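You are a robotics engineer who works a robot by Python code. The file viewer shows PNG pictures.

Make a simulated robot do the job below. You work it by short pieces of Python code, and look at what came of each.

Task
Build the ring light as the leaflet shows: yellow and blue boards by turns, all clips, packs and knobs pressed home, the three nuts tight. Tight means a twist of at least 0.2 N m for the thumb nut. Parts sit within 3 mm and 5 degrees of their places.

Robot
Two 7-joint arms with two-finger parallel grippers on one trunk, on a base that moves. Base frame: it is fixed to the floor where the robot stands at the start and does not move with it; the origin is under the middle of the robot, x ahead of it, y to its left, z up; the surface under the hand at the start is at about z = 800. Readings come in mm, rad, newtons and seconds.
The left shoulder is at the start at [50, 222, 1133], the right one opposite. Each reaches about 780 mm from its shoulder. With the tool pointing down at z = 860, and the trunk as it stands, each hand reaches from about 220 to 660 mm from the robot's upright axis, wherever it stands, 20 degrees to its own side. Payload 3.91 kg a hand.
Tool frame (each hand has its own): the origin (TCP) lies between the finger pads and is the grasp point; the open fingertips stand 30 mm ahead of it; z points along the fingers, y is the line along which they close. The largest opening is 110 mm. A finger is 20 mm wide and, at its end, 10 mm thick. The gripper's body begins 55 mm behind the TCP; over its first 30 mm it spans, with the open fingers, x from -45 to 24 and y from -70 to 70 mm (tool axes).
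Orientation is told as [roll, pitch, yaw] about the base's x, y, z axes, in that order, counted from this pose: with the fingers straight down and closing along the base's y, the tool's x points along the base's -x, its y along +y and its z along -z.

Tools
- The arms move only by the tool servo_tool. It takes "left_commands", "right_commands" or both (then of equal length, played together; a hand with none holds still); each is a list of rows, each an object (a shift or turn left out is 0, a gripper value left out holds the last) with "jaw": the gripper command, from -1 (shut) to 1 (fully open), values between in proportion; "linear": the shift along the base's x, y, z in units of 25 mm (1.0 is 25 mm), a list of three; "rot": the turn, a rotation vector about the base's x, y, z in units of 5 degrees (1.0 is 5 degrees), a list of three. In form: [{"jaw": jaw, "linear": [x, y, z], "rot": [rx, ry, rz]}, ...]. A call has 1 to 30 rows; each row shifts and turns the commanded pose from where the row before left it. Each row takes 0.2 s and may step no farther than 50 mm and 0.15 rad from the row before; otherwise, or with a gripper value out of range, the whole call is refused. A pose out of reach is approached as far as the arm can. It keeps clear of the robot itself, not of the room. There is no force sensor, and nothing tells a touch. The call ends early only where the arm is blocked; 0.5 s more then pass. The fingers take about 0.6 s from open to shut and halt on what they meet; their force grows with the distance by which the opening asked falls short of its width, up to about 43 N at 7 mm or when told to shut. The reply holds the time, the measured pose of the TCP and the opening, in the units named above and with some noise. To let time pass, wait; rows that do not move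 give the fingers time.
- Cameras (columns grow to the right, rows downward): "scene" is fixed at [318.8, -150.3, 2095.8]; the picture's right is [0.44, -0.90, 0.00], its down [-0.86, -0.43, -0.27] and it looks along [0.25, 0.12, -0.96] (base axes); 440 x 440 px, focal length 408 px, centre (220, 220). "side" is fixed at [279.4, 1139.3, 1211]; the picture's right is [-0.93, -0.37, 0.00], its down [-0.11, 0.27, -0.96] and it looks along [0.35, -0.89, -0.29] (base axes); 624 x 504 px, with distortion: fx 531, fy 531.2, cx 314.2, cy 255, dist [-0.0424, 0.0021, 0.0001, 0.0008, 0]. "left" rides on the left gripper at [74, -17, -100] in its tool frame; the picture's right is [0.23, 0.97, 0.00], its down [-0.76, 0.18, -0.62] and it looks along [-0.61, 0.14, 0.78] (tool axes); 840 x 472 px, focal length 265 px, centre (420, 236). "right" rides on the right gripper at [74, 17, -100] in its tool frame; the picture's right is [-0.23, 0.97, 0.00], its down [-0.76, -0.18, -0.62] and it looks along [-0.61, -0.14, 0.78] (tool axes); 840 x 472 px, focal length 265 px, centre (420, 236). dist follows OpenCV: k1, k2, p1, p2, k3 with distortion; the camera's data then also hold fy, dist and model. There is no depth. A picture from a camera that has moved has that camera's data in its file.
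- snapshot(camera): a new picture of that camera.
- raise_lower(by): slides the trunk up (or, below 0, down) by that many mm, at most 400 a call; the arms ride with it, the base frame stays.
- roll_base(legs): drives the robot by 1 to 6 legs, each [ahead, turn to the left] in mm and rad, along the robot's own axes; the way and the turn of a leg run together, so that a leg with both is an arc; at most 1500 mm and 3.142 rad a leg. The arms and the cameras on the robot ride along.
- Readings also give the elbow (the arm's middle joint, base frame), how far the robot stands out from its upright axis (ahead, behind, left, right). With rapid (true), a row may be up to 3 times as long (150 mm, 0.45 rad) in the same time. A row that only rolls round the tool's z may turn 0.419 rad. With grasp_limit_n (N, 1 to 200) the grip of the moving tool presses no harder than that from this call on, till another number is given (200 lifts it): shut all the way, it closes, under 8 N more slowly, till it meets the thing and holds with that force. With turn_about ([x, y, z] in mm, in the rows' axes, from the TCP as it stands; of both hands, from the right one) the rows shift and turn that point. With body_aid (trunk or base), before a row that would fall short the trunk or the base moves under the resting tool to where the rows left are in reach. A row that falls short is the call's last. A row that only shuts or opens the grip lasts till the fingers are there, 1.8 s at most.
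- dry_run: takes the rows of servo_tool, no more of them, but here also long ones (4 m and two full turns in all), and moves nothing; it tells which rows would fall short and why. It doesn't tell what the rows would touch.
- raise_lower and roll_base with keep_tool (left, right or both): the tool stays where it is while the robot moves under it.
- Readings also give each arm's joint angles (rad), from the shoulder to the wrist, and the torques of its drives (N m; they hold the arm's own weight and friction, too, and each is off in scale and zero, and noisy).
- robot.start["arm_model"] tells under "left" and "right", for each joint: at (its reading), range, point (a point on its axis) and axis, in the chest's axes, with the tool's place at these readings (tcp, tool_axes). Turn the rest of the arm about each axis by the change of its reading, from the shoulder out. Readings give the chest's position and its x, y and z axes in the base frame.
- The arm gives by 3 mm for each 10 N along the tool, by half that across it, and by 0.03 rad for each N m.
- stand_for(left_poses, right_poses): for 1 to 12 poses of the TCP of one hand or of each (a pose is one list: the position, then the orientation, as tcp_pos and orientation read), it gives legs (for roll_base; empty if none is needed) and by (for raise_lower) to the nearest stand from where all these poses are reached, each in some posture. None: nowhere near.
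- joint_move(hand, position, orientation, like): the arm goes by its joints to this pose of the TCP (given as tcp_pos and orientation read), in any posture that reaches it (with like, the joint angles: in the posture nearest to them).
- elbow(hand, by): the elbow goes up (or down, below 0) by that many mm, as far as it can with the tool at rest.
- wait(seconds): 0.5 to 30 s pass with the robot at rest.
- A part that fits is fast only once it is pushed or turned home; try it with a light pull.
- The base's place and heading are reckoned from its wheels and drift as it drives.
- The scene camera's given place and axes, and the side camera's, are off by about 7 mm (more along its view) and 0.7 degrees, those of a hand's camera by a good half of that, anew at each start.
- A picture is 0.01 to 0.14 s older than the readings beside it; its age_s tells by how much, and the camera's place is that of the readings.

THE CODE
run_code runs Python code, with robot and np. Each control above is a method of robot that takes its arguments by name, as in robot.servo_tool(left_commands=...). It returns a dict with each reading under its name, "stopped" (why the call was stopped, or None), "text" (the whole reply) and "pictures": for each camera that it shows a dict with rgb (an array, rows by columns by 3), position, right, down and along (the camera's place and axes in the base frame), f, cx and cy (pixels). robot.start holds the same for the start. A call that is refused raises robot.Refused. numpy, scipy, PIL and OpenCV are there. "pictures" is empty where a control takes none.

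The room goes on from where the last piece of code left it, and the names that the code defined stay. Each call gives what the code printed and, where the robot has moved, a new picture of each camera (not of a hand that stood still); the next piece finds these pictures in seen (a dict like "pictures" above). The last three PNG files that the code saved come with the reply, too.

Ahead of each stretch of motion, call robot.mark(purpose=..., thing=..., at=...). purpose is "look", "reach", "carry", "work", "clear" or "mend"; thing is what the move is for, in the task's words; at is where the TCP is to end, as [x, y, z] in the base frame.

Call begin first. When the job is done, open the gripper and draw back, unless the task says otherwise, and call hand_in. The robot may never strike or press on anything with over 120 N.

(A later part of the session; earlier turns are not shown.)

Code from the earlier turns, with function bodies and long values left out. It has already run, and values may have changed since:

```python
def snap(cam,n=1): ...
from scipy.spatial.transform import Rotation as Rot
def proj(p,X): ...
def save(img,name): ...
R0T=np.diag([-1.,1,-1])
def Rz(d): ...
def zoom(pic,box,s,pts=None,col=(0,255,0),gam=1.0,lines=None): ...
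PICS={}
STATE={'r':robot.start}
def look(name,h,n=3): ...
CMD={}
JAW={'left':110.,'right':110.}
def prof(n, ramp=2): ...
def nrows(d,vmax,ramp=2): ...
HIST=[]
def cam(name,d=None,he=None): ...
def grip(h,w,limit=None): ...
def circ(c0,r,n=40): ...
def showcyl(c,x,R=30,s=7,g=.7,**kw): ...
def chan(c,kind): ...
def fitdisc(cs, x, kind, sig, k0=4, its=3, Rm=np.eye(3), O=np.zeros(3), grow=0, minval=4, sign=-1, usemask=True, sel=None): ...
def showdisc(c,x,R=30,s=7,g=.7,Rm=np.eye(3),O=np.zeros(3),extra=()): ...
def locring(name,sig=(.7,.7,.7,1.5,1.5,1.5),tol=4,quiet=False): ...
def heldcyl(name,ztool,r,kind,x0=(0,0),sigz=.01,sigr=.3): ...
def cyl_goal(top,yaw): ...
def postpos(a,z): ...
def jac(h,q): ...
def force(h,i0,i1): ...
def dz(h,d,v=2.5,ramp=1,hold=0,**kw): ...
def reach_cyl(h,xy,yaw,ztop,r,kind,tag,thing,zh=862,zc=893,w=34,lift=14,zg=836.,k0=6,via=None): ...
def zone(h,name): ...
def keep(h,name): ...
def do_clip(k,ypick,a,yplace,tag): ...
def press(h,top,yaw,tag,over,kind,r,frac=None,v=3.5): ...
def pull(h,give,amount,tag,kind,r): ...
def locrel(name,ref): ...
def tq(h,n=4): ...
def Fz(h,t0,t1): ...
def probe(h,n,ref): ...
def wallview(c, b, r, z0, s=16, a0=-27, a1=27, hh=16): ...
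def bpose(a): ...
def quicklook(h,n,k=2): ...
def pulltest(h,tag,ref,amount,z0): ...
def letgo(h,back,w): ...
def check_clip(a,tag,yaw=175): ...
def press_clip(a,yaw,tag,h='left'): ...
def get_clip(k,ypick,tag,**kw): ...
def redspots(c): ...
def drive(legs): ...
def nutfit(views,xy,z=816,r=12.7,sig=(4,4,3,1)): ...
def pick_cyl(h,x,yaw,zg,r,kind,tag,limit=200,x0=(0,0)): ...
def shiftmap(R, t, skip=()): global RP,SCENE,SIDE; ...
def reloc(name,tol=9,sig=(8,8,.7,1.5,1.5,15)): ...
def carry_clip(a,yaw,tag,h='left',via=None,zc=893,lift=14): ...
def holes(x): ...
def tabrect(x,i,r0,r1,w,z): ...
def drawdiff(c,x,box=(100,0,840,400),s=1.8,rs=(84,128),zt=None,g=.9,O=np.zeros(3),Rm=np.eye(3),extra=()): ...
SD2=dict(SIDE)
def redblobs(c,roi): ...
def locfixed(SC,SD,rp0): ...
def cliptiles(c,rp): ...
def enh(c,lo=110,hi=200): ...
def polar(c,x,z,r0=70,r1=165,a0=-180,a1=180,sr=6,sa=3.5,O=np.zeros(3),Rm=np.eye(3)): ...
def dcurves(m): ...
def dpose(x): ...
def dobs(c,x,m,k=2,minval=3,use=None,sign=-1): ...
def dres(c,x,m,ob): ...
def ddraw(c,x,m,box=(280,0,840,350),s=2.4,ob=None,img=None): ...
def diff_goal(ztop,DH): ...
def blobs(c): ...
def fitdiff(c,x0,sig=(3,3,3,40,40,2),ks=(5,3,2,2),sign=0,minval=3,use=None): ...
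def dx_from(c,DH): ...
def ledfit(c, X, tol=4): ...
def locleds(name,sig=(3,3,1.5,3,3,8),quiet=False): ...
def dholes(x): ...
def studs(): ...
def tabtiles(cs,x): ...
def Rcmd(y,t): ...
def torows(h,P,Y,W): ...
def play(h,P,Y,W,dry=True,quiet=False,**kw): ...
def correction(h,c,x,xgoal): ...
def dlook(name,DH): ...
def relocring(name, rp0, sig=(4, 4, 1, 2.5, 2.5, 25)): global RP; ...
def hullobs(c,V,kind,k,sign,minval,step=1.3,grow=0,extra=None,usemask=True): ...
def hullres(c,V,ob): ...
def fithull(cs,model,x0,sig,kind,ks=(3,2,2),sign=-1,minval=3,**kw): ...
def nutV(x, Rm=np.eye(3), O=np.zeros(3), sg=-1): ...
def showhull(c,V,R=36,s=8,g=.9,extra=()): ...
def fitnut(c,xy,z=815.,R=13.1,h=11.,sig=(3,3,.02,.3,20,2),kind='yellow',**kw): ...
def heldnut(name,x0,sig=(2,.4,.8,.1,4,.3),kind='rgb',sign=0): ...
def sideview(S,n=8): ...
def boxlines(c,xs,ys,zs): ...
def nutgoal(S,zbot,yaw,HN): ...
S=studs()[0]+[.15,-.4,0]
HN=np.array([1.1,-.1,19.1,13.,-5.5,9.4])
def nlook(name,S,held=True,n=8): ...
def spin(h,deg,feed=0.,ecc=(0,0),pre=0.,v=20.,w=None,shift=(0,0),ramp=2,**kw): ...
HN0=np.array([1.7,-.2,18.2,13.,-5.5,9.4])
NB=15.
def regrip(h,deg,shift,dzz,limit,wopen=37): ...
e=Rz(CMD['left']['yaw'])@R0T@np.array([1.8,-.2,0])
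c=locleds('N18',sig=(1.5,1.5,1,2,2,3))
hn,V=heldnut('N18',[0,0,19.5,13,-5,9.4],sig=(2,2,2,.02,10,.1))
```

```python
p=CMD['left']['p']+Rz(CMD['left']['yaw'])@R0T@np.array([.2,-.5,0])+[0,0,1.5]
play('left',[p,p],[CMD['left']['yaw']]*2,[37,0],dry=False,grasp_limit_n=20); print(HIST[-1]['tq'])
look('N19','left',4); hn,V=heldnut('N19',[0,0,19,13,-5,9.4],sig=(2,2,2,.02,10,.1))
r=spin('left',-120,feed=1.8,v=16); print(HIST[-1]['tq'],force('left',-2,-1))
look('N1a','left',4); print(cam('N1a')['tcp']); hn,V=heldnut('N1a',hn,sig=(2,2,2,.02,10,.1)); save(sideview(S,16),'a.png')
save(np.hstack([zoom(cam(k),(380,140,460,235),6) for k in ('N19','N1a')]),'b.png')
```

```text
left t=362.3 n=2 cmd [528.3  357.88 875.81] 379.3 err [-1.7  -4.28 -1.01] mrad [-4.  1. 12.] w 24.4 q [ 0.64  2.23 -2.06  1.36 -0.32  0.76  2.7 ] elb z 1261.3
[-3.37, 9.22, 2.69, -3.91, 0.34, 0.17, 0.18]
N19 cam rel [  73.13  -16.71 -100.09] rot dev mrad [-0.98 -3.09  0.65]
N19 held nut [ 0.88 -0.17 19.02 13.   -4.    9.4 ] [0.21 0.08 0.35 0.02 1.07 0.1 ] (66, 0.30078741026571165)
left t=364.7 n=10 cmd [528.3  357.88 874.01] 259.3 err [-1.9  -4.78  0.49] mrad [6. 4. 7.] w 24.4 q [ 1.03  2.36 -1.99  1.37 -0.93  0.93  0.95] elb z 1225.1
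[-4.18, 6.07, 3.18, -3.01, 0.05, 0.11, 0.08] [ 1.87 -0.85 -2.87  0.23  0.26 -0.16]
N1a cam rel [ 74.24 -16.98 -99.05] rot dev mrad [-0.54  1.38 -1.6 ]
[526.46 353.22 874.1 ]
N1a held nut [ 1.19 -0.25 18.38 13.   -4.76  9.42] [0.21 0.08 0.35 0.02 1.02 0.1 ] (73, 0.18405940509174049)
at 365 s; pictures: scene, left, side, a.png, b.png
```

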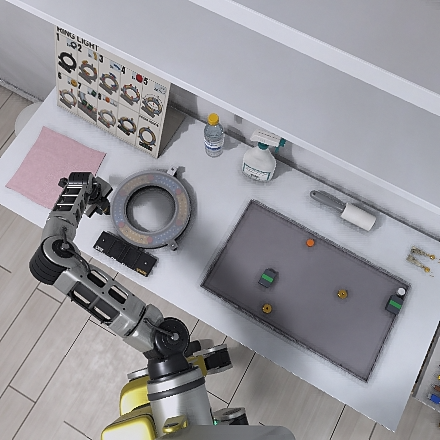

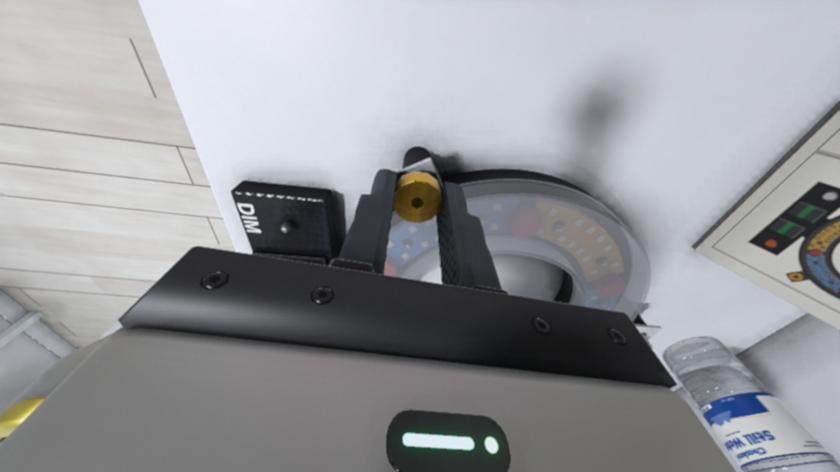

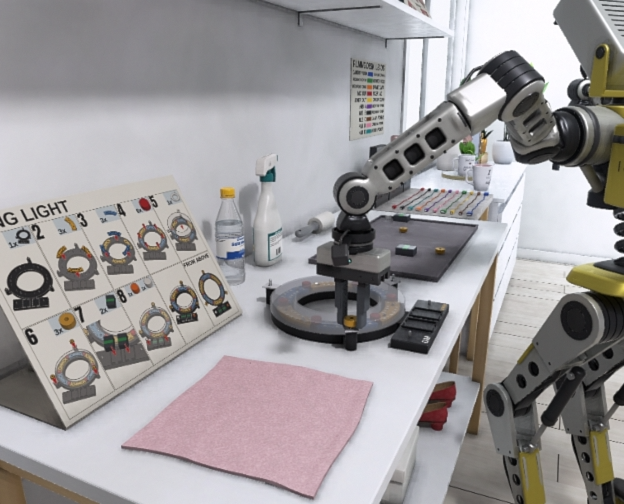

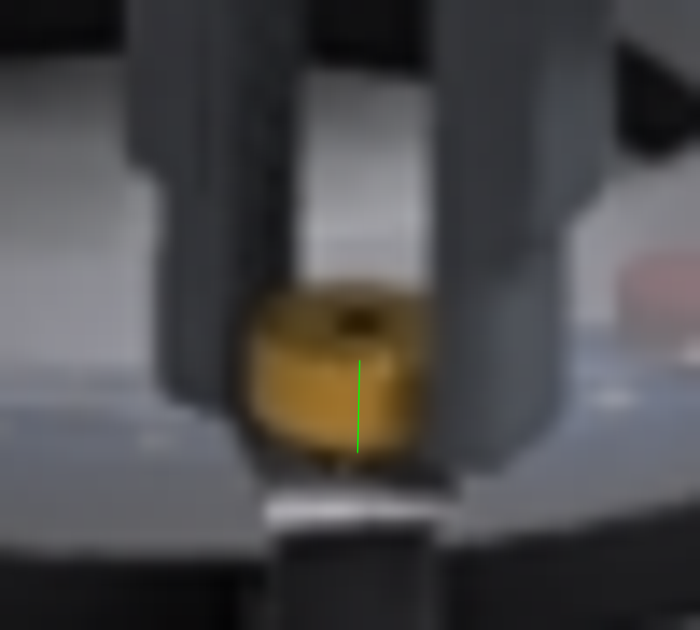

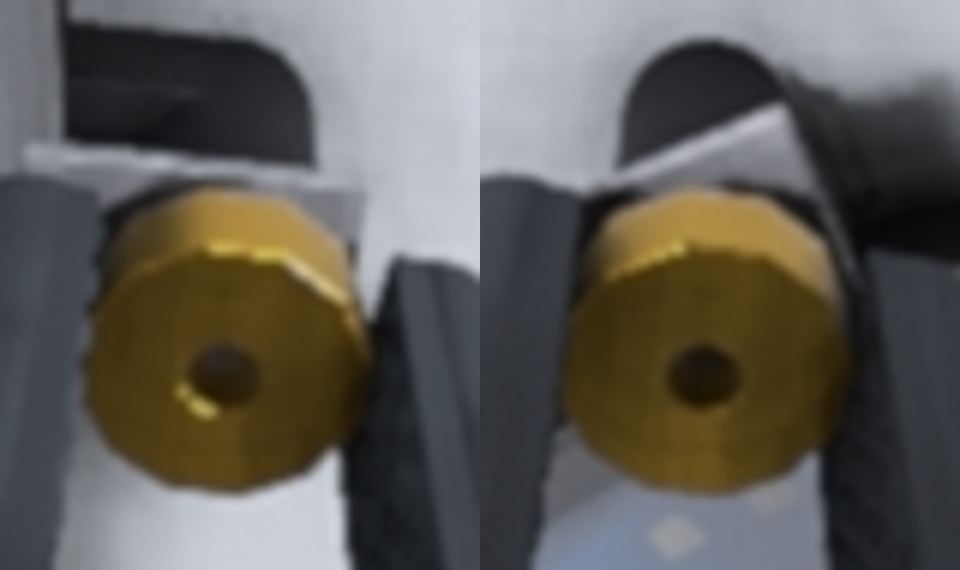

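```python
r=spin('left',-210,feed=0.,v=20); print(HIST[-1]['tq'],force('left',-2,-1))
look('N1b','left',4); print(cam('N1b')['tcp']); hn,V=heldnut('N1b',hn,sig=(2,2,2,.02,10,.1)); save(sideview(S,16),'a.png')
```

```text
left t=367.6 n=13 cmd [528.3  357.88 874.01] 49.3 err [-0.8  -3.58 -0.51] mrad [-2. -1.  7.] w 24.8 q [ 1.41  2.46 -1.87  1.36 -1.35  1.21 -2.58] elb z 1162.5
[-5.51, 1.25, 5.57, -1.12, 0.29, 0.0, 0.11] [ 3.73 -4.33  5.07  0.4   0.38 -0.05]
N1b cam rel [  74.2   -17.06 -100.69] rot dev mrad [-0.27  0.73  0.62]
[527.46 354.21 873.77]
N1b held nut [ 1.18 -0.13 18.57 13.   -5.51  9.43] [0.22 0.07 0.36 0.02 1.08 0.1 ] (71, 0.39146289862610606)
at 368 s; pictures: scene, left, side, a.png
```

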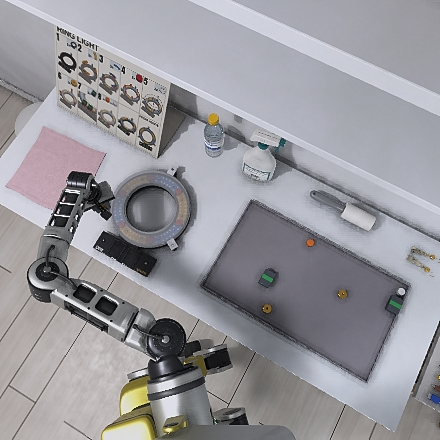

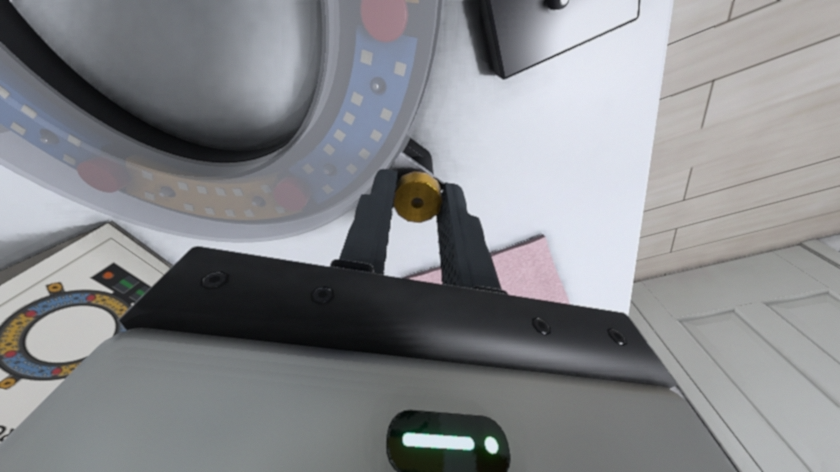

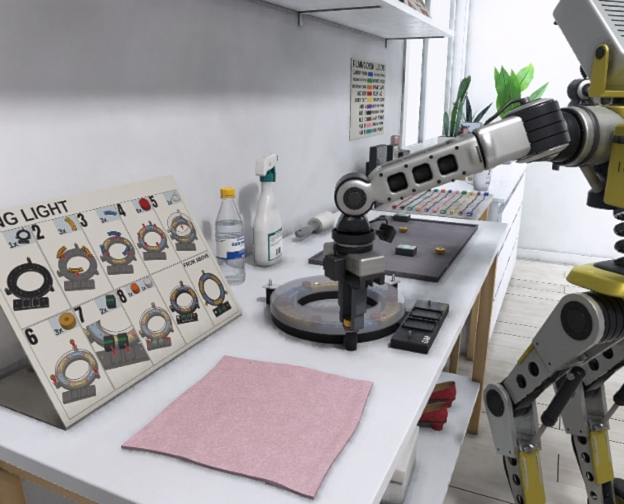

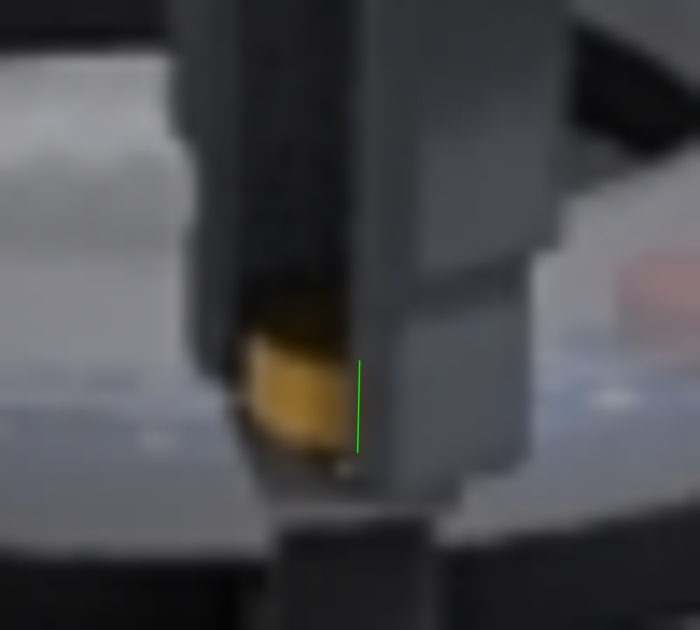

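```python
def stroke_back(h,deg,dzz=0.,wopen=36):
    grip(h,wopen); spin(h,deg,feed=-dzz,v=23.5,ramp=1)
def nutstate(tag,S,side=True):
    global hn
    look(tag,'left',4); hn,V=heldnut(tag,hn,sig=(2,2,2,.02,12,.1)); e=HIST[-1]
    lag=1000*Rot.from_matrix(e['R']@Rcmd(e['yaw'],np.zeros(3)).T).as_rotvec()[2]
    print(tag,'z %.1f j7 torque %.2f lag %.0f w %.1f'%(cam(tag)['tcp'][2],e['tq'][6],lag,e['w']))
    if side: save(sideview(S,16),'a.png')
stroke_back('left',330,dzz=.8); grip('left',0,limit=20)
spin('left',-330,feed=1.,ecc=(.6,0),v=21); nutstate('N1c',S)
```

```text
left t=368.1 n=1 cmd [528.3  357.88 874.01] 49.3 err [-0.6  -3.88 -0.51] mrad [-4. -2.  5.] w 35.4 q [ 1.41  2.46 -1.87  1.36 -1.35  1.21 -2.58] elb z 1160.2
left t=371.9 n=16 cmd [528.3  357.88 874.81] 379.3 err [-0.5  -4.18 -0.21] mrad [-2.  2.  7.] w 35.4 q [ 0.65  2.23 -2.07  1.36 -0.34  0.76  2.71] elb z 1261.2
left t=373.1 n=1 cmd [528.3  357.88 874.81] 379.3 err [-0.5  -3.98 -0.11] mrad [ 0.  2. 12.] w 23.5 q [ 0.65  2.23 -2.07  1.36 -0.34  0.76  2.72] elb z 1262.3
left t=377.1 n=18 cmd [528.12 358.14 873.81] 49.3 err [-0.72 -3.74 -0.61] mrad [-6.  0.  9.] w 23.5 q [ 1.44  2.46 -1.86  1.35 -1.38  1.23 -2.58] elb z 1153.7
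N1c cam rel [  73.24  -16.45 -101.47] rot dev mrad [-1.39  0.13  0.79]
N1c held nut [ 1.09 -0.16 19.69 13.   -8.2   9.43] [0.23 0.08 0.37 0.02 1.12 0.1 ] (64, 0.4032840685264472)
N1c z 873.8 j7 torque 0.08 lag 9 w 23.5
at 377 s; pictures: scene, side, a.png
```

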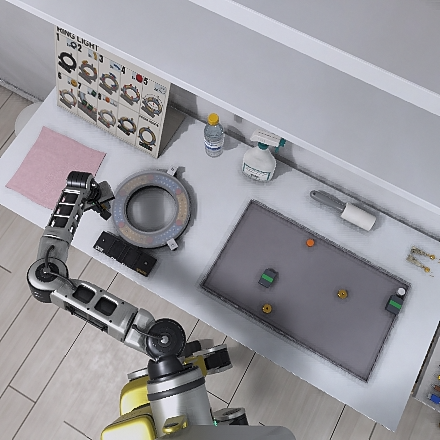

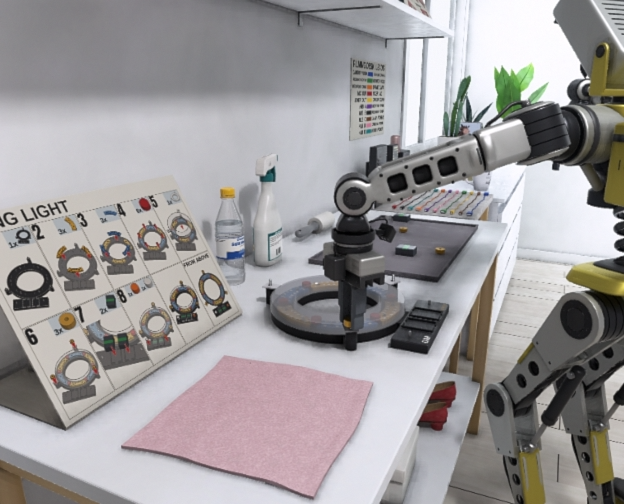

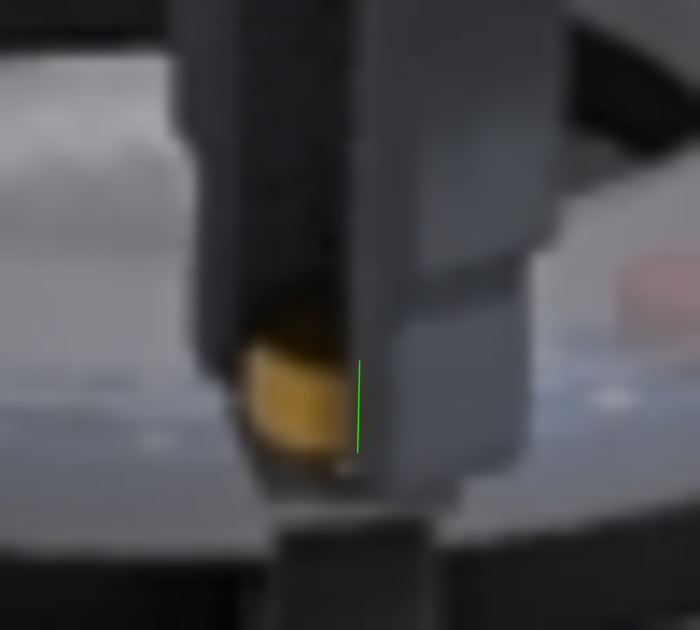

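```python
stroke_back('left',330,dzz=.3); grip('left',0,limit=20)
for k in range(2):
    spin('left',-165,feed=.5,ecc=(.6,0),v=21); nutstate('N1d%d'%k,S)
    if HIST[-1]['tq'][6]<-.08 or HIST[-1]['tq'][6]>.33: break
```

```text
left t=377.6 n=1 cmd [528.12 358.14 873.81] 49.3 err [-0.82 -3.74 -0.61] mrad [-7.  4.  9.] w 36.4 q [ 1.44  2.46 -1.87  1.35 -1.37  1.23 -2.58] elb z 1153.7
left t=381.2 n=16 cmd [528.12 358.14 874.11] 379.3 err [-3.02 -4.64 -0.51] mrad [-5.  1. 12.] w 36.4 q [ 0.67  2.23 -2.07  1.36 -0.37  0.77  2.73] elb z 1259.7
left t=382.5 n=1 cmd [528.12 358.14 874.11] 379.3 err [-2.82 -4.94 -0.61] mrad [-5.  1. 12.] w 24.7 q [ 0.67  2.23 -2.07  1.36 -0.37  0.77  2.73] elb z 1259.7
left t=384.9 n=10 cmd [527.06 357.6  873.61] 214.3 err [-1.56 -4.4  -0.51] mrad [2. 1. 3.] w 24.7 q [ 1.19  2.4  -1.96  1.37 -1.1   1.02  0.23] elb z 1201.7
N1d0 cam rel [ 75.51 -16.11 -99.57] rot dev mrad [-0.26  0.33  1.03]
N1d0 held nut [ 0.95 -0.31 18.16 13.   -9.07  9.46] [0.21 0.09 0.36 0.02 1.05 0.1 ] (72, 0.2902820000549798)
N1d0 z 872.9 j7 torque 0.14 lag 3 w 24.7
left t=387.2 n=10 cmd [527.95 358.39 873.11] 49.3 err [-0.55 -3.19 -0.51] mrad [-1. -3.  3.] w 23.3 q [ 1.43  2.46 -1.86  1.36 -1.37  1.22 -2.58] elb z 1153.6
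N1d1 cam rel [  72.21  -17.16 -100.62] rot dev mrad [-0.14 -0.68 -1.09]
N1d1 held nut [  2.93  -0.23  18.56  13.   -16.36   9.46] [0.27 0.1  0.45 0.02 1.71 0.1 ] (63, 0.47494714613293687)
N1d1 z 872.9 j7 torque 0.03 lag 3 w 23.3
at 387 s; pictures: scene, side, a.png
```

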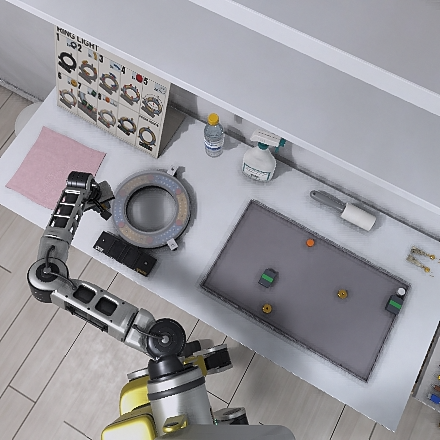

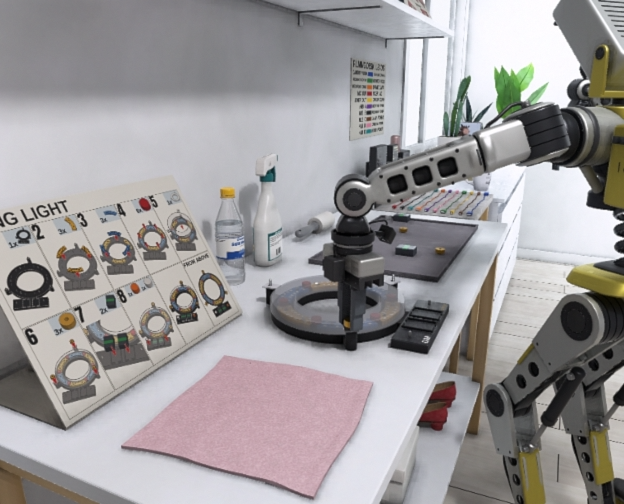

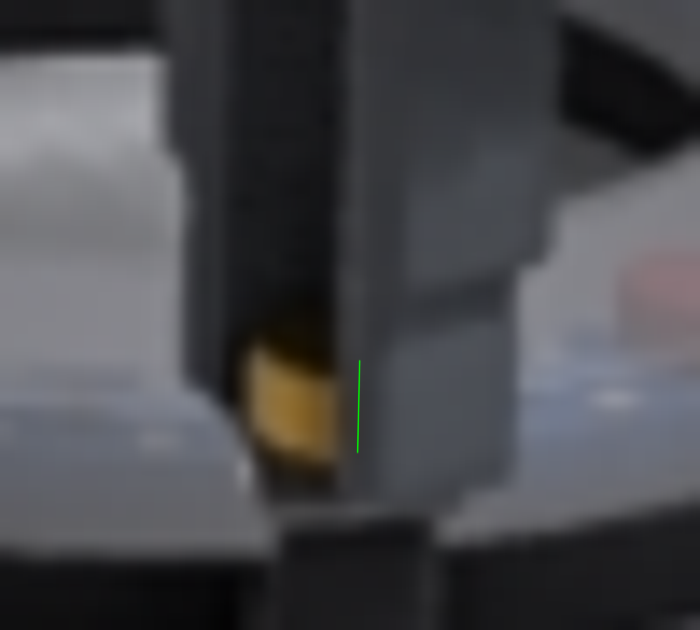

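```python
look('N1d1','left',10)
save(np.hstack([zoom(cam(k),(385,160,450,230),5,gam=.7) for k in ('N1b','N1c','N1d0','N1d1')]),'a.png')
for e in HIST[-16:]: print('%.1f'%e['t'],'%.0f'%e['yaw'],e['w'],e['tq'][6],np.round(e['q'][6],3),'lag %.0f'%(1000*Rot.from_matrix(e['R']@Rcmd(e['yaw'],np.zeros(3)).T).as_rotvec()[2]))
r=robot.snapshot(camera='left'); print(r['text'])
```

```text
N1d1 cam rel [  72.21  -17.16 -100.62] rot dev mrad [-0.14 -0.68 -1.09]
353.8 199 24.7 0.1 -0.035 lag 0
356.5 49 24.7 0.03 -2.588 lag 9
357.3 49 36.6 0.05 -2.59 lag 8
360.9 379 36.6 0.15 2.697 lag 10
362.3 379 24.4 0.18 2.704 lag 12
364.7 259 24.4 0.08 0.951 lag 7
367.6 49 24.8 0.11 -2.583 lag 7
368.1 49 35.4 0.16 -2.585 lag 5
371.9 379 35.4 0.14 2.712 lag 7
373.1 379 23.5 0.13 2.717 lag 12
377.1 49 23.5 0.08 -2.581 lag 9
377.6 49 36.4 0.19 -2.583 lag 9
381.2 379 36.4 0.12 2.731 lag 12
382.5 379 24.7 0.15 2.731 lag 12
384.9 214 24.7 0.14 0.229 lag 3
387.2 49 23.3 0.03 -2.585 lag 3
taken
at 387 s; pictures: a.png
```

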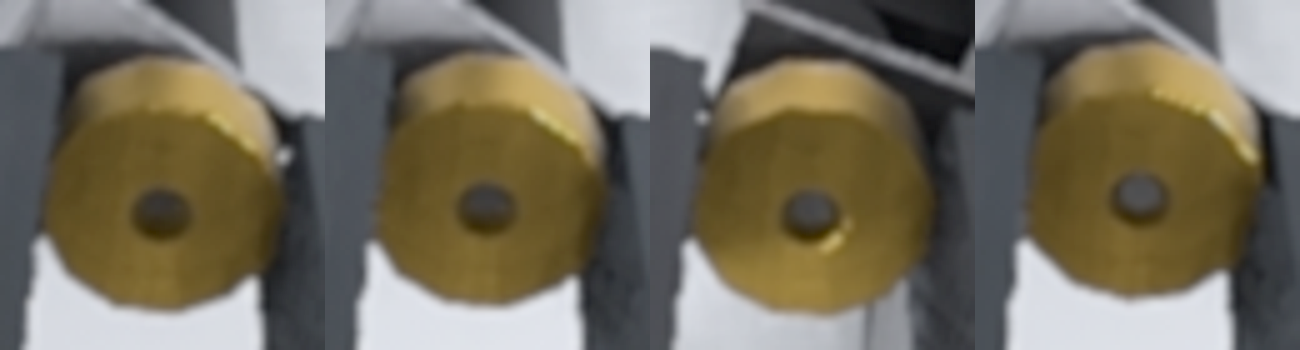

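```python
def nutphase(name,x0):
    c=cam(name); m=lambda x: nutV(x,c['R'],c['tcp'],sg=1); out=[]
    for kind,sg in (('rgb',0),('yellowraw',-1)):
        best=None
        for ph in (-25,-15,-5):
            xx=np.array(x0,float); xx[4]=ph; r=fithull([c],m,xx,(2,1,.7,.02,15,.1),kind,ks=(3,2,1.5),sign=sg,minval=2)
            if best is None or r[3]<best[3]: best=r
        out.append(best)
    print(name,[(np.round(b[0][:3],1).tolist(),round((b[0][4]+15)%30-15,1),round(b[3],2)) for b in out]); return out[0][0]
for k in ('N1b','N1c','N1d0','N1d1'): xx=nutphase(k,[1.5,-.2,19,13,0,9.4])
spin('left',-10,v=5,ramp=1); print(HIST[-1]['tq'])
look('N1e','left',10); xx=nutphase('N1e',xx)
save(np.hstack([zoom(cam(k),(385,160,450,230),8,gam=.7) for k in ('N1d1','N1e')]),'a.png')
```

```text
N1b [([1.1, -0.1, 18.6], np.float64(-5.9), 0.37), ([-1.2, 0.3, 22.7], np.float64(-2.4), 0.39)]
N1c [([1.3, -0.2, 19.4], np.float64(-7.8), 0.49), ([-1.1, 0.3, 23.7], np.float64(-7.0), 0.34)]
N1d0 [([0.9, -0.3, 18.3], np.float64(-9.0), 0.28), ([-0.9, 0.2, 21.3], np.float64(-7.8), 0.37)]
N1d1 [([3.3, -0.1, 18.1], np.float64(7.9), 0.44), ([0.4, 0.4, 23.1], np.float64(7.0), 0.29)]
left t=388.1 n=2 cmd [527.95 358.39 873.11] 39.3 err [-0.25 -3.39 -0.61] mrad [-1. -2.  6.] w 23.3 q [ 1.44  2.46 -1.86  1.36 -1.38  1.23 -2.76] elb z 1156.1
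[-7.14, 1.78, 4.97, -1.19, 0.25, 0.73, 0.19]
N1e cam rel [  73.45  -17.11 -100.34] rot dev mrad [ 0.83 -0.38  3.35]
N1e [([5.6, -0.8, 14.8], np.float64(10.9), 0.47), ([0.3, 0.4, 23.3], np.float64(7.1), 0.2)]
at 388 s; pictures: scene, left, side, a.png
```

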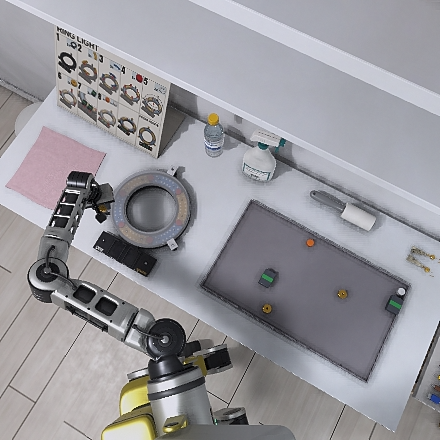

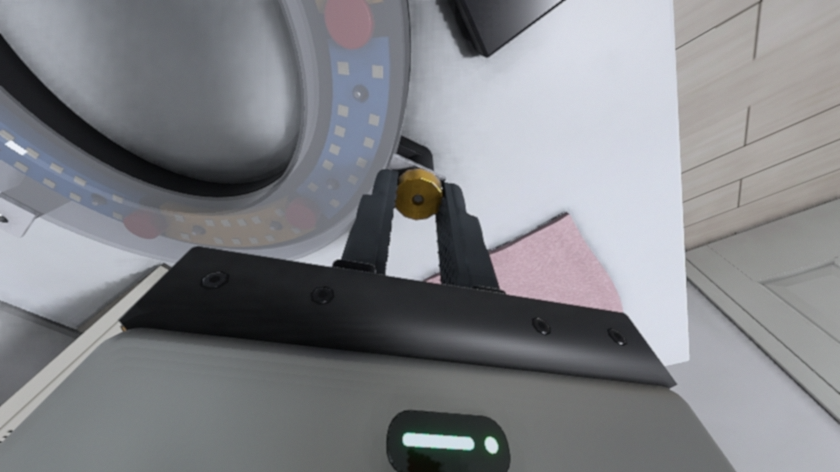

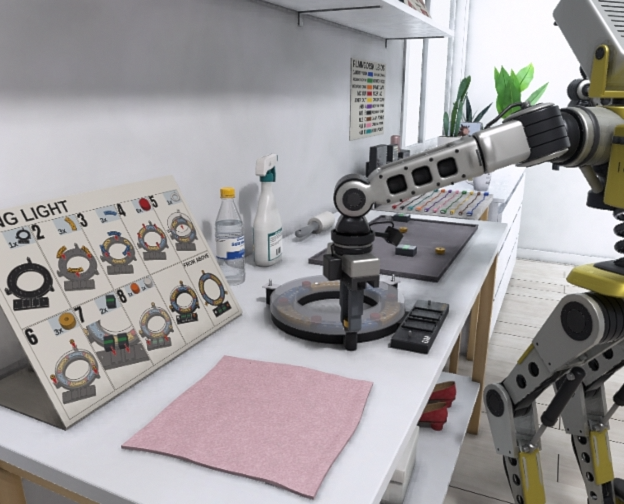

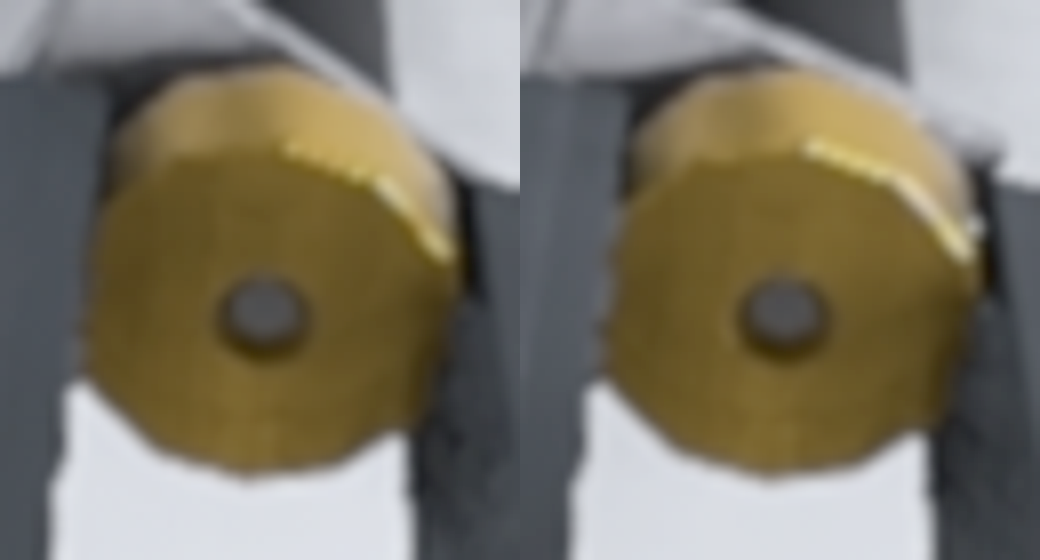

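```python
def nutphase(name,x0):
    c=cam(name); m=lambda x: nutV(x,c['R'],c['tcp'],sg=1); best=None
    for ph in (-25,-15,-5):
        xx=np.array(x0,float); xx[4]=ph; r=fithull([c],m,xx,(2,1,1,.02,15,.1),'yellowraw',ks=(3,2,1.5),sign=-1,minval=2)
        if best is None or r[3]<best[3]: best=r
    b=best[0]; b[4]=(b[4]+15)%30-15; return b,best[3]
def nutstate(tag,S,side=False):
    global hn
    quicklook('left',tag,4); hn,res=nutphase(tag,[hn[0],hn[1],hn[2],12.6,0,9.4]); e=HIST[-1]
    lag=1000*Rot.from_matrix(e['R']@Rcmd(e['yaw'],np.zeros(3)).T).as_rotvec()[2]
    print('==',tag,'z %.1f j7 torque %.2f lag %.0f w %.1f'%(cam(tag)['tcp'][2],e['tq'][6],lag,e['w']),'nut',np.round(hn[:3],1),'phase %.1f res %.2f'%(hn[4],res))
    if side: save(sideview(S,16),'a.png')
    return e['tq'][6],hn[4]
hn=np.array([1.5,0,19,12.6,0,9.4])
stroke_back('left',337,dzz=.3); grip('left',0,limit=25); t0,ph0=nutstate('N1f',S)
for k in range(4):
    spin('left',-85,feed=.25,ecc=(.6,0),v=18); t,ph=nutstate('N1f%d'%k,S,side=True)
    if abs(t-.12)>.17 or abs((ph-ph0+15)%30-15)>4: break
    ph0=ph
```

```text
left t=388.6 n=1 cmd [527.95 358.39 873.11] 39.3 err [-1.35 -3.99 -1.01] mrad [-1. -2.  3.] w 36.4 q [ 1.43  2.47 -1.86  1.36 -1.38  1.23 -2.76] elb z 1156.1
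left t=392.2 n=16 cmd [527.95 358.39 873.41] 376.3 err [-1.55 -4.49 -1.41] mrad [-0.  1.  9.] w 36.4 q [ 0.72  2.24 -2.07  1.36 -0.45  0.78  2.73] elb z 1253.1
left t=392.9 n=1 cmd [527.95 358.39 873.41] 376.3 err [-1.15 -5.19 -0.01] mrad [-0.  1. 11.] w 25.0 q [ 0.72  2.24 -2.07  1.36 -0.45  0.78  2.73] elb z 1253.1
== N1f z 872.6 j7 torque 0.18 lag 11 w 25.0 nut [ 0.6 -0.3 19.3] phase 14.1 res 0.33
left t=394.7 n=7 cmd [527.59 357.67 873.16] 291.3 err [-0.89 -4.87  0.04] mrad [4. 5. 4.] w 25.0 q [ 1.    2.34 -2.01  1.37 -0.87  0.9   1.48] elb z 1229.6
== N1f0 z 872.7 j7 torque 0.13 lag 4 w 25.0 nut [ 0.7 -0.1 18.8] phase -13.2 res 0.32
left t=396.5 n=7 cmd [526.83 357.96 872.91] 206.3 err [-0.53 -5.06  0.09] mrad [ 4. -4.  8.] w 25.0 q [ 1.22  2.41 -1.95  1.37 -1.14  1.04  0.1 ] elb z 1197.6
== N1f1 z 872.6 j7 torque 0.04 lag 8 w 25.0 nut [ 0.7 -0.2 19. ] phase 14.6 res 0.38
left t=398.1 n=7 cmd [527.06 358.74 872.66] 121.3 err [-0.46 -4.84 -2.76] mrad [-4. -6. 15.] w 25.0 q [ 1.38  2.45 -1.9   1.36 -1.31  1.16 -1.33] elb z 1172.2
== N1f2 z 870.2 j7 torque 0.06 lag 15 w 25.0 nut [ 2.  -0.3 15.7] phase -12.5 res 0.51
left t=399.9 n=7 cmd [527.85 358.58 872.41] 36.3 err [-0.85 -4.58 -2.71] mrad [-9. -0.  2.] w 25.0 q [ 1.47  2.47 -1.87  1.35 -1.4   1.24 -2.82] elb z 1149.9
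== N1f3 z 869.8 j7 torque 0.10 lag 2 w 25.0 nut [ 0.4 -0.1 19.8] phase 11.4 res 0.38
at 400 s; pictures: scene, left, side, a.png
```

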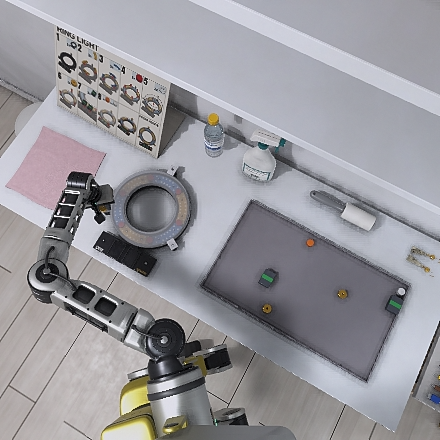

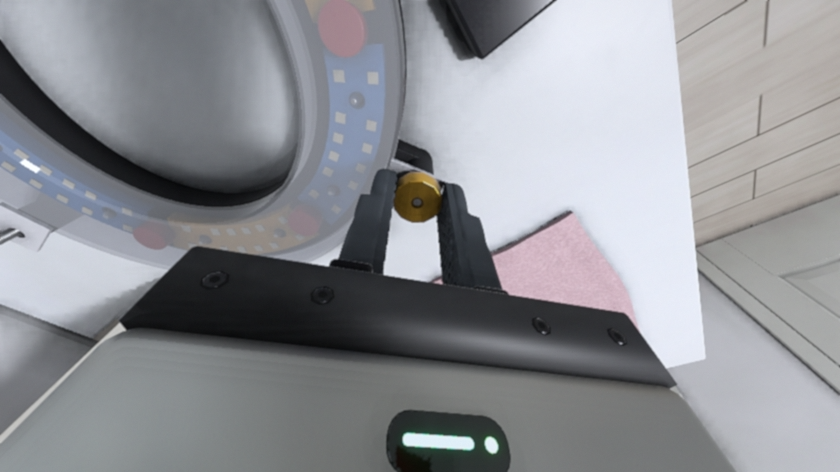

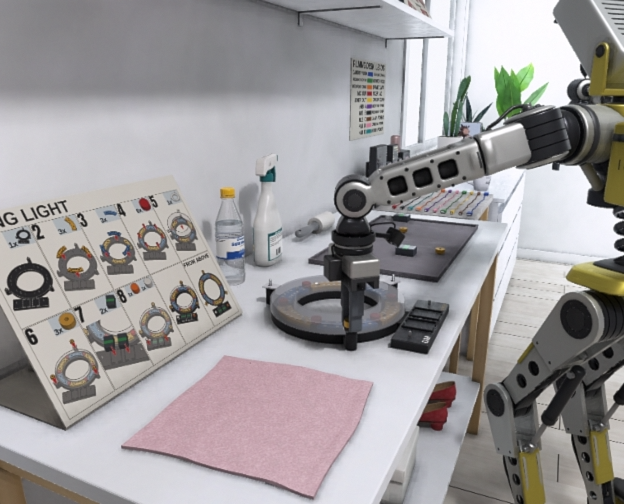

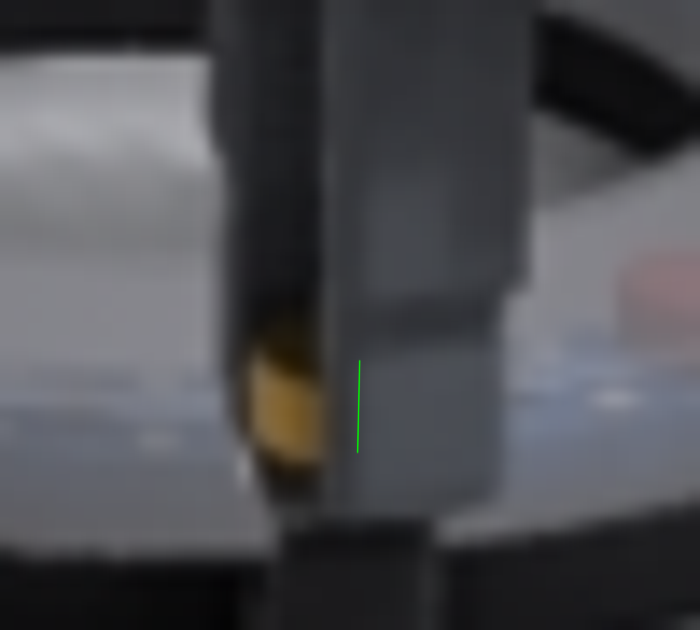

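```python
look('N1f3','left',12)
K=['N1f','N1f0','N1f1','N1f2','N1f3']
save(np.vstack([np.hstack([zoom(cam(k),(388,163,448,228),5,gam=.7) for k in ('N17','N1b','N1c','N1d1','N1e')]),np.hstack([zoom(cam(k),(388,163,448,228),5,gam=.7) for k in K])]),'a.png')
sd=snap('side',24); SD2['rgb']=sd['rgb']; u=proj(SD2,S[None])[0].astype(int)
L=[circ(np.r_[S[:2],z],13) for z in (842.3,851.3)]+boxlines(cam('N1f3'),(-10,10),(12.5,22.5),(3,30))
save(np.hstack([zoom(SD2,(u[0]-18,u[1]-20,u[0]+18,u[1]+20),16,gam=.6,lines=[proj(SD2,l) for l in L]),zoom(SD2,(u[0]-18,u[1]-20,u[0]+18,u[1]+20),16,gam=.6)]),'b.png')
```

```text
N1f3 cam rel [  73.83  -16.61 -100.22] rot dev mrad [ 0.93 -0.84  1.71]
at 400 s; pictures: a.png, b.png
```

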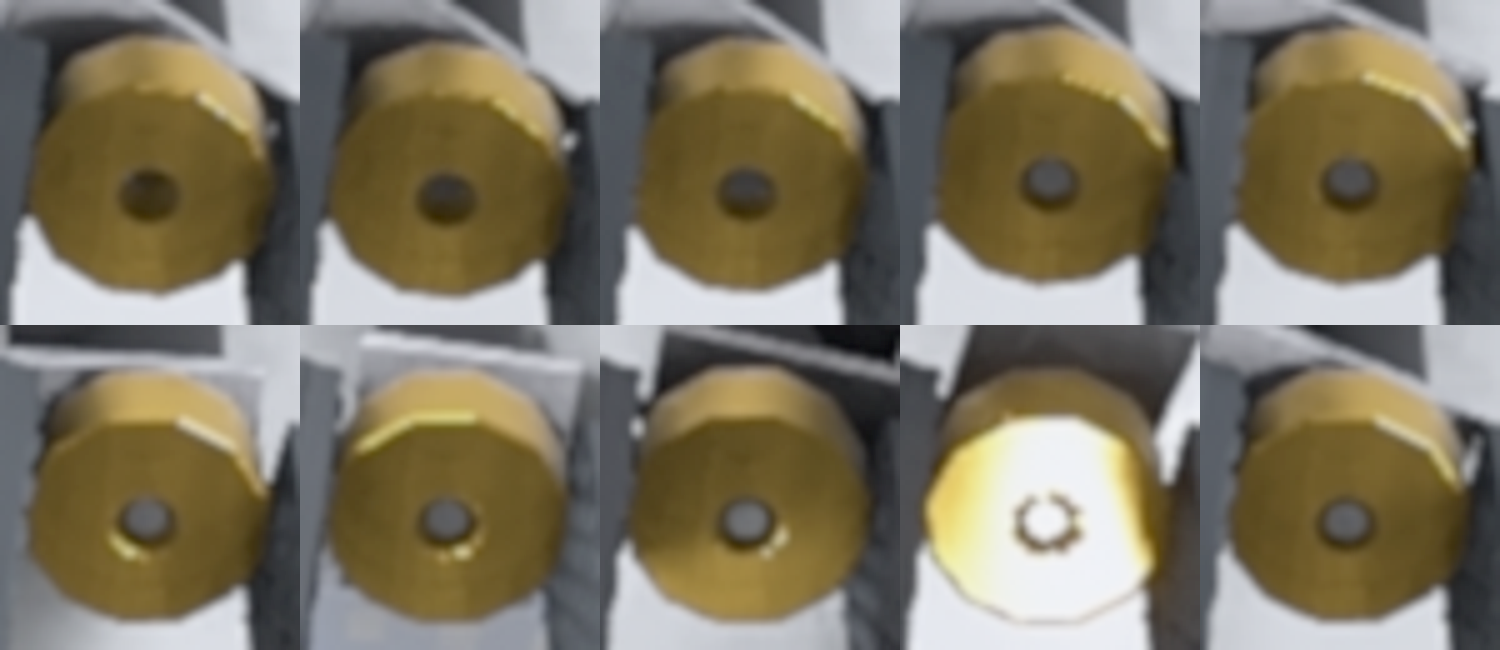

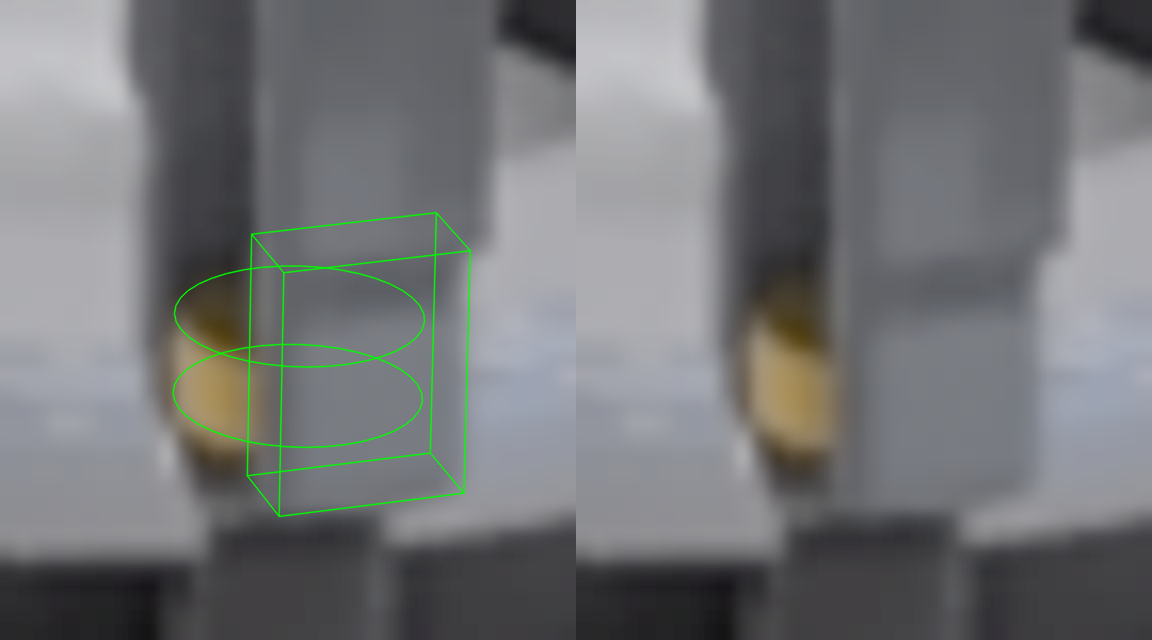

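```python
print(force('left',-8,-1),HIST[-8]['yaw'])
stroke_back('left',345,dzz=.5); grip('left',0,limit=25); t0,ph0=nutstate('N1g',S); K=['N1g']
for k in range(3):
    spin('left',-112,feed=.3,ecc=(.6,0),v=20); t,ph=nutstate('N1g%d'%k,S,side=True); K.append('N1g%d'%k)
    if abs(t-.12)>.17 or abs((ph-ph0+15)%30-15)>5: break
    ph0=ph
save(np.hstack([zoom(cam(k),(388,163,448,228),5,gam=.7) for k in K]),'b.png')
```

```text
[ 1.47  4.35 -2.1   0.03  0.03 -0.1 ] 39.2579617837215
left t=400.4 n=1 cmd [527.85 358.58 872.41] 36.3 err [-2.25 -2.78 -1.61] mrad [-7. -0.  9.] w 36.0 q [ 1.47  2.47 -1.87  1.35 -1.4   1.24 -2.81] elb z 1149.9
left t=404.3 n=16 cmd [527.85 358.58 872.91] 381.3 err [ 0.95 -3.88 -1.71] mrad [-4.  2. 13.] w 36.0 q [ 0.69  2.23 -2.08  1.36 -0.39  0.77  2.78] elb z 1254.3
left t=405.0 n=1 cmd [527.85 358.58 872.91] 381.3 err [-0.45 -5.18 -2.21] mrad [-6. -0.  7.] w 24.2 q [ 0.69  2.23 -2.07  1.36 -0.39  0.77  2.77] elb z 1254.3
== N1g z 871.1 j7 torque 0.10 lag 7 w 24.2 nut [ 0.6 -0.2 19.9] phase -0.3 res 0.21
left t=407.2 n=8 cmd [527.29 357.76 872.61] 269.3 err [-0.29 -4.26 -1.91] mrad [ 3.  2. 18.] w 24.2 q [ 1.05  2.35 -2.    1.36 -0.93  0.93  1.13] elb z 1223.7
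== N1g0 z 871.1 j7 torque -0.10 lag 18 w 24.2 nut [ 0.3 -0.2 18.6] phase -2.1 res 0.27
at 407 s; pictures: scene, left, side, a.png, b.png
```

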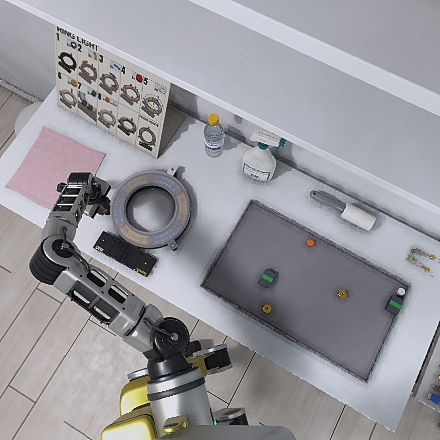

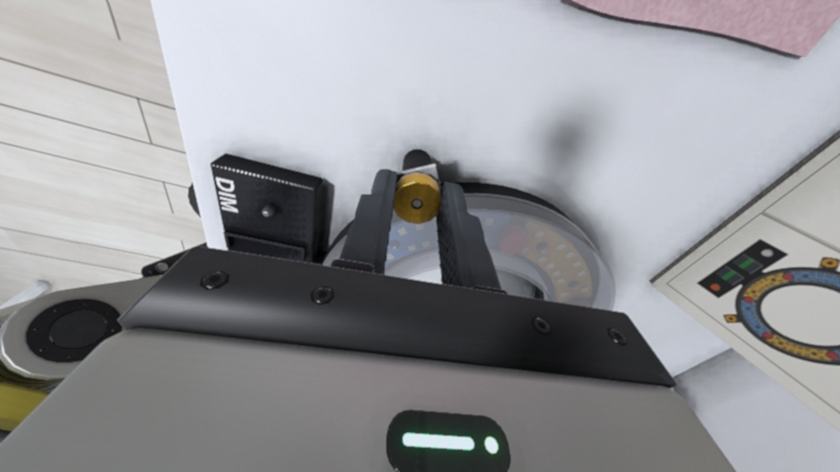

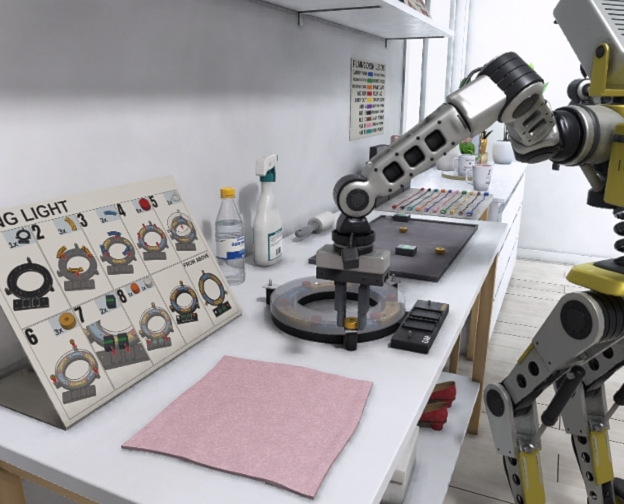

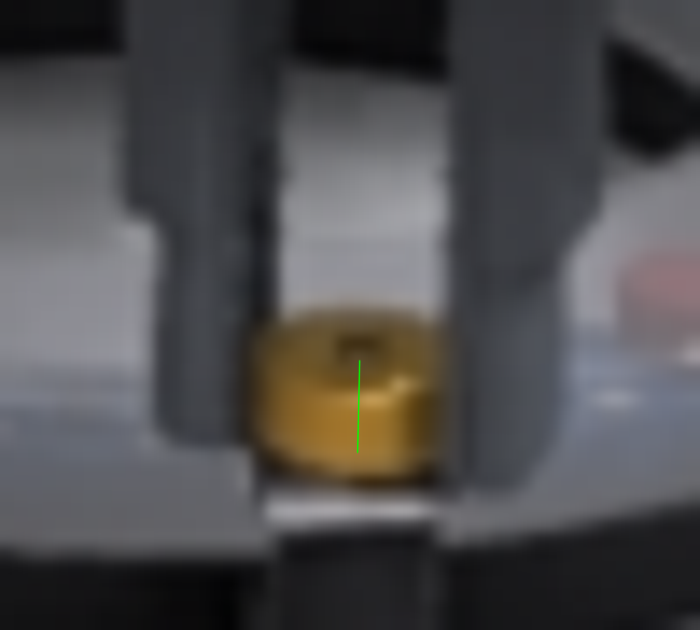

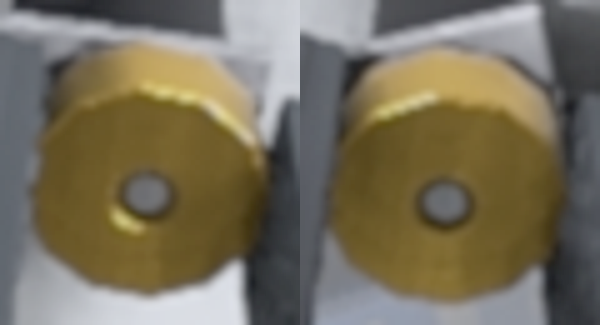

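```python
spin('left',-10,v=4,ramp=1,grasp_limit_n=200); t,ph=nutstate('N1h',S); print(HIST[-1]['tq'])
save(np.hstack([zoom(cam(k),(388,163,448,228),8,gam=.7) for k in ('N1g0','N1h')]),'b.png')
```

```text
left t=408.3 n=4 cmd [527.29 357.76 872.61] 259.3 err [-0.29 -4.66 -1.21] mrad [ 4.  3. 20.] w 24.7 q [ 1.07  2.36 -2.    1.37 -0.96  0.94  0.97] elb z 1220.4
== N1h z 871.1 j7 torque -0.24 lag 20 w 24.7 nut [ 1.2 -0.3 18.4] phase -12.1 res 0.36
[-5.15, 5.67, 3.79, -2.59, -0.3, 0.01, -0.24]
at 408 s; pictures: scene, left, side, b.png
```

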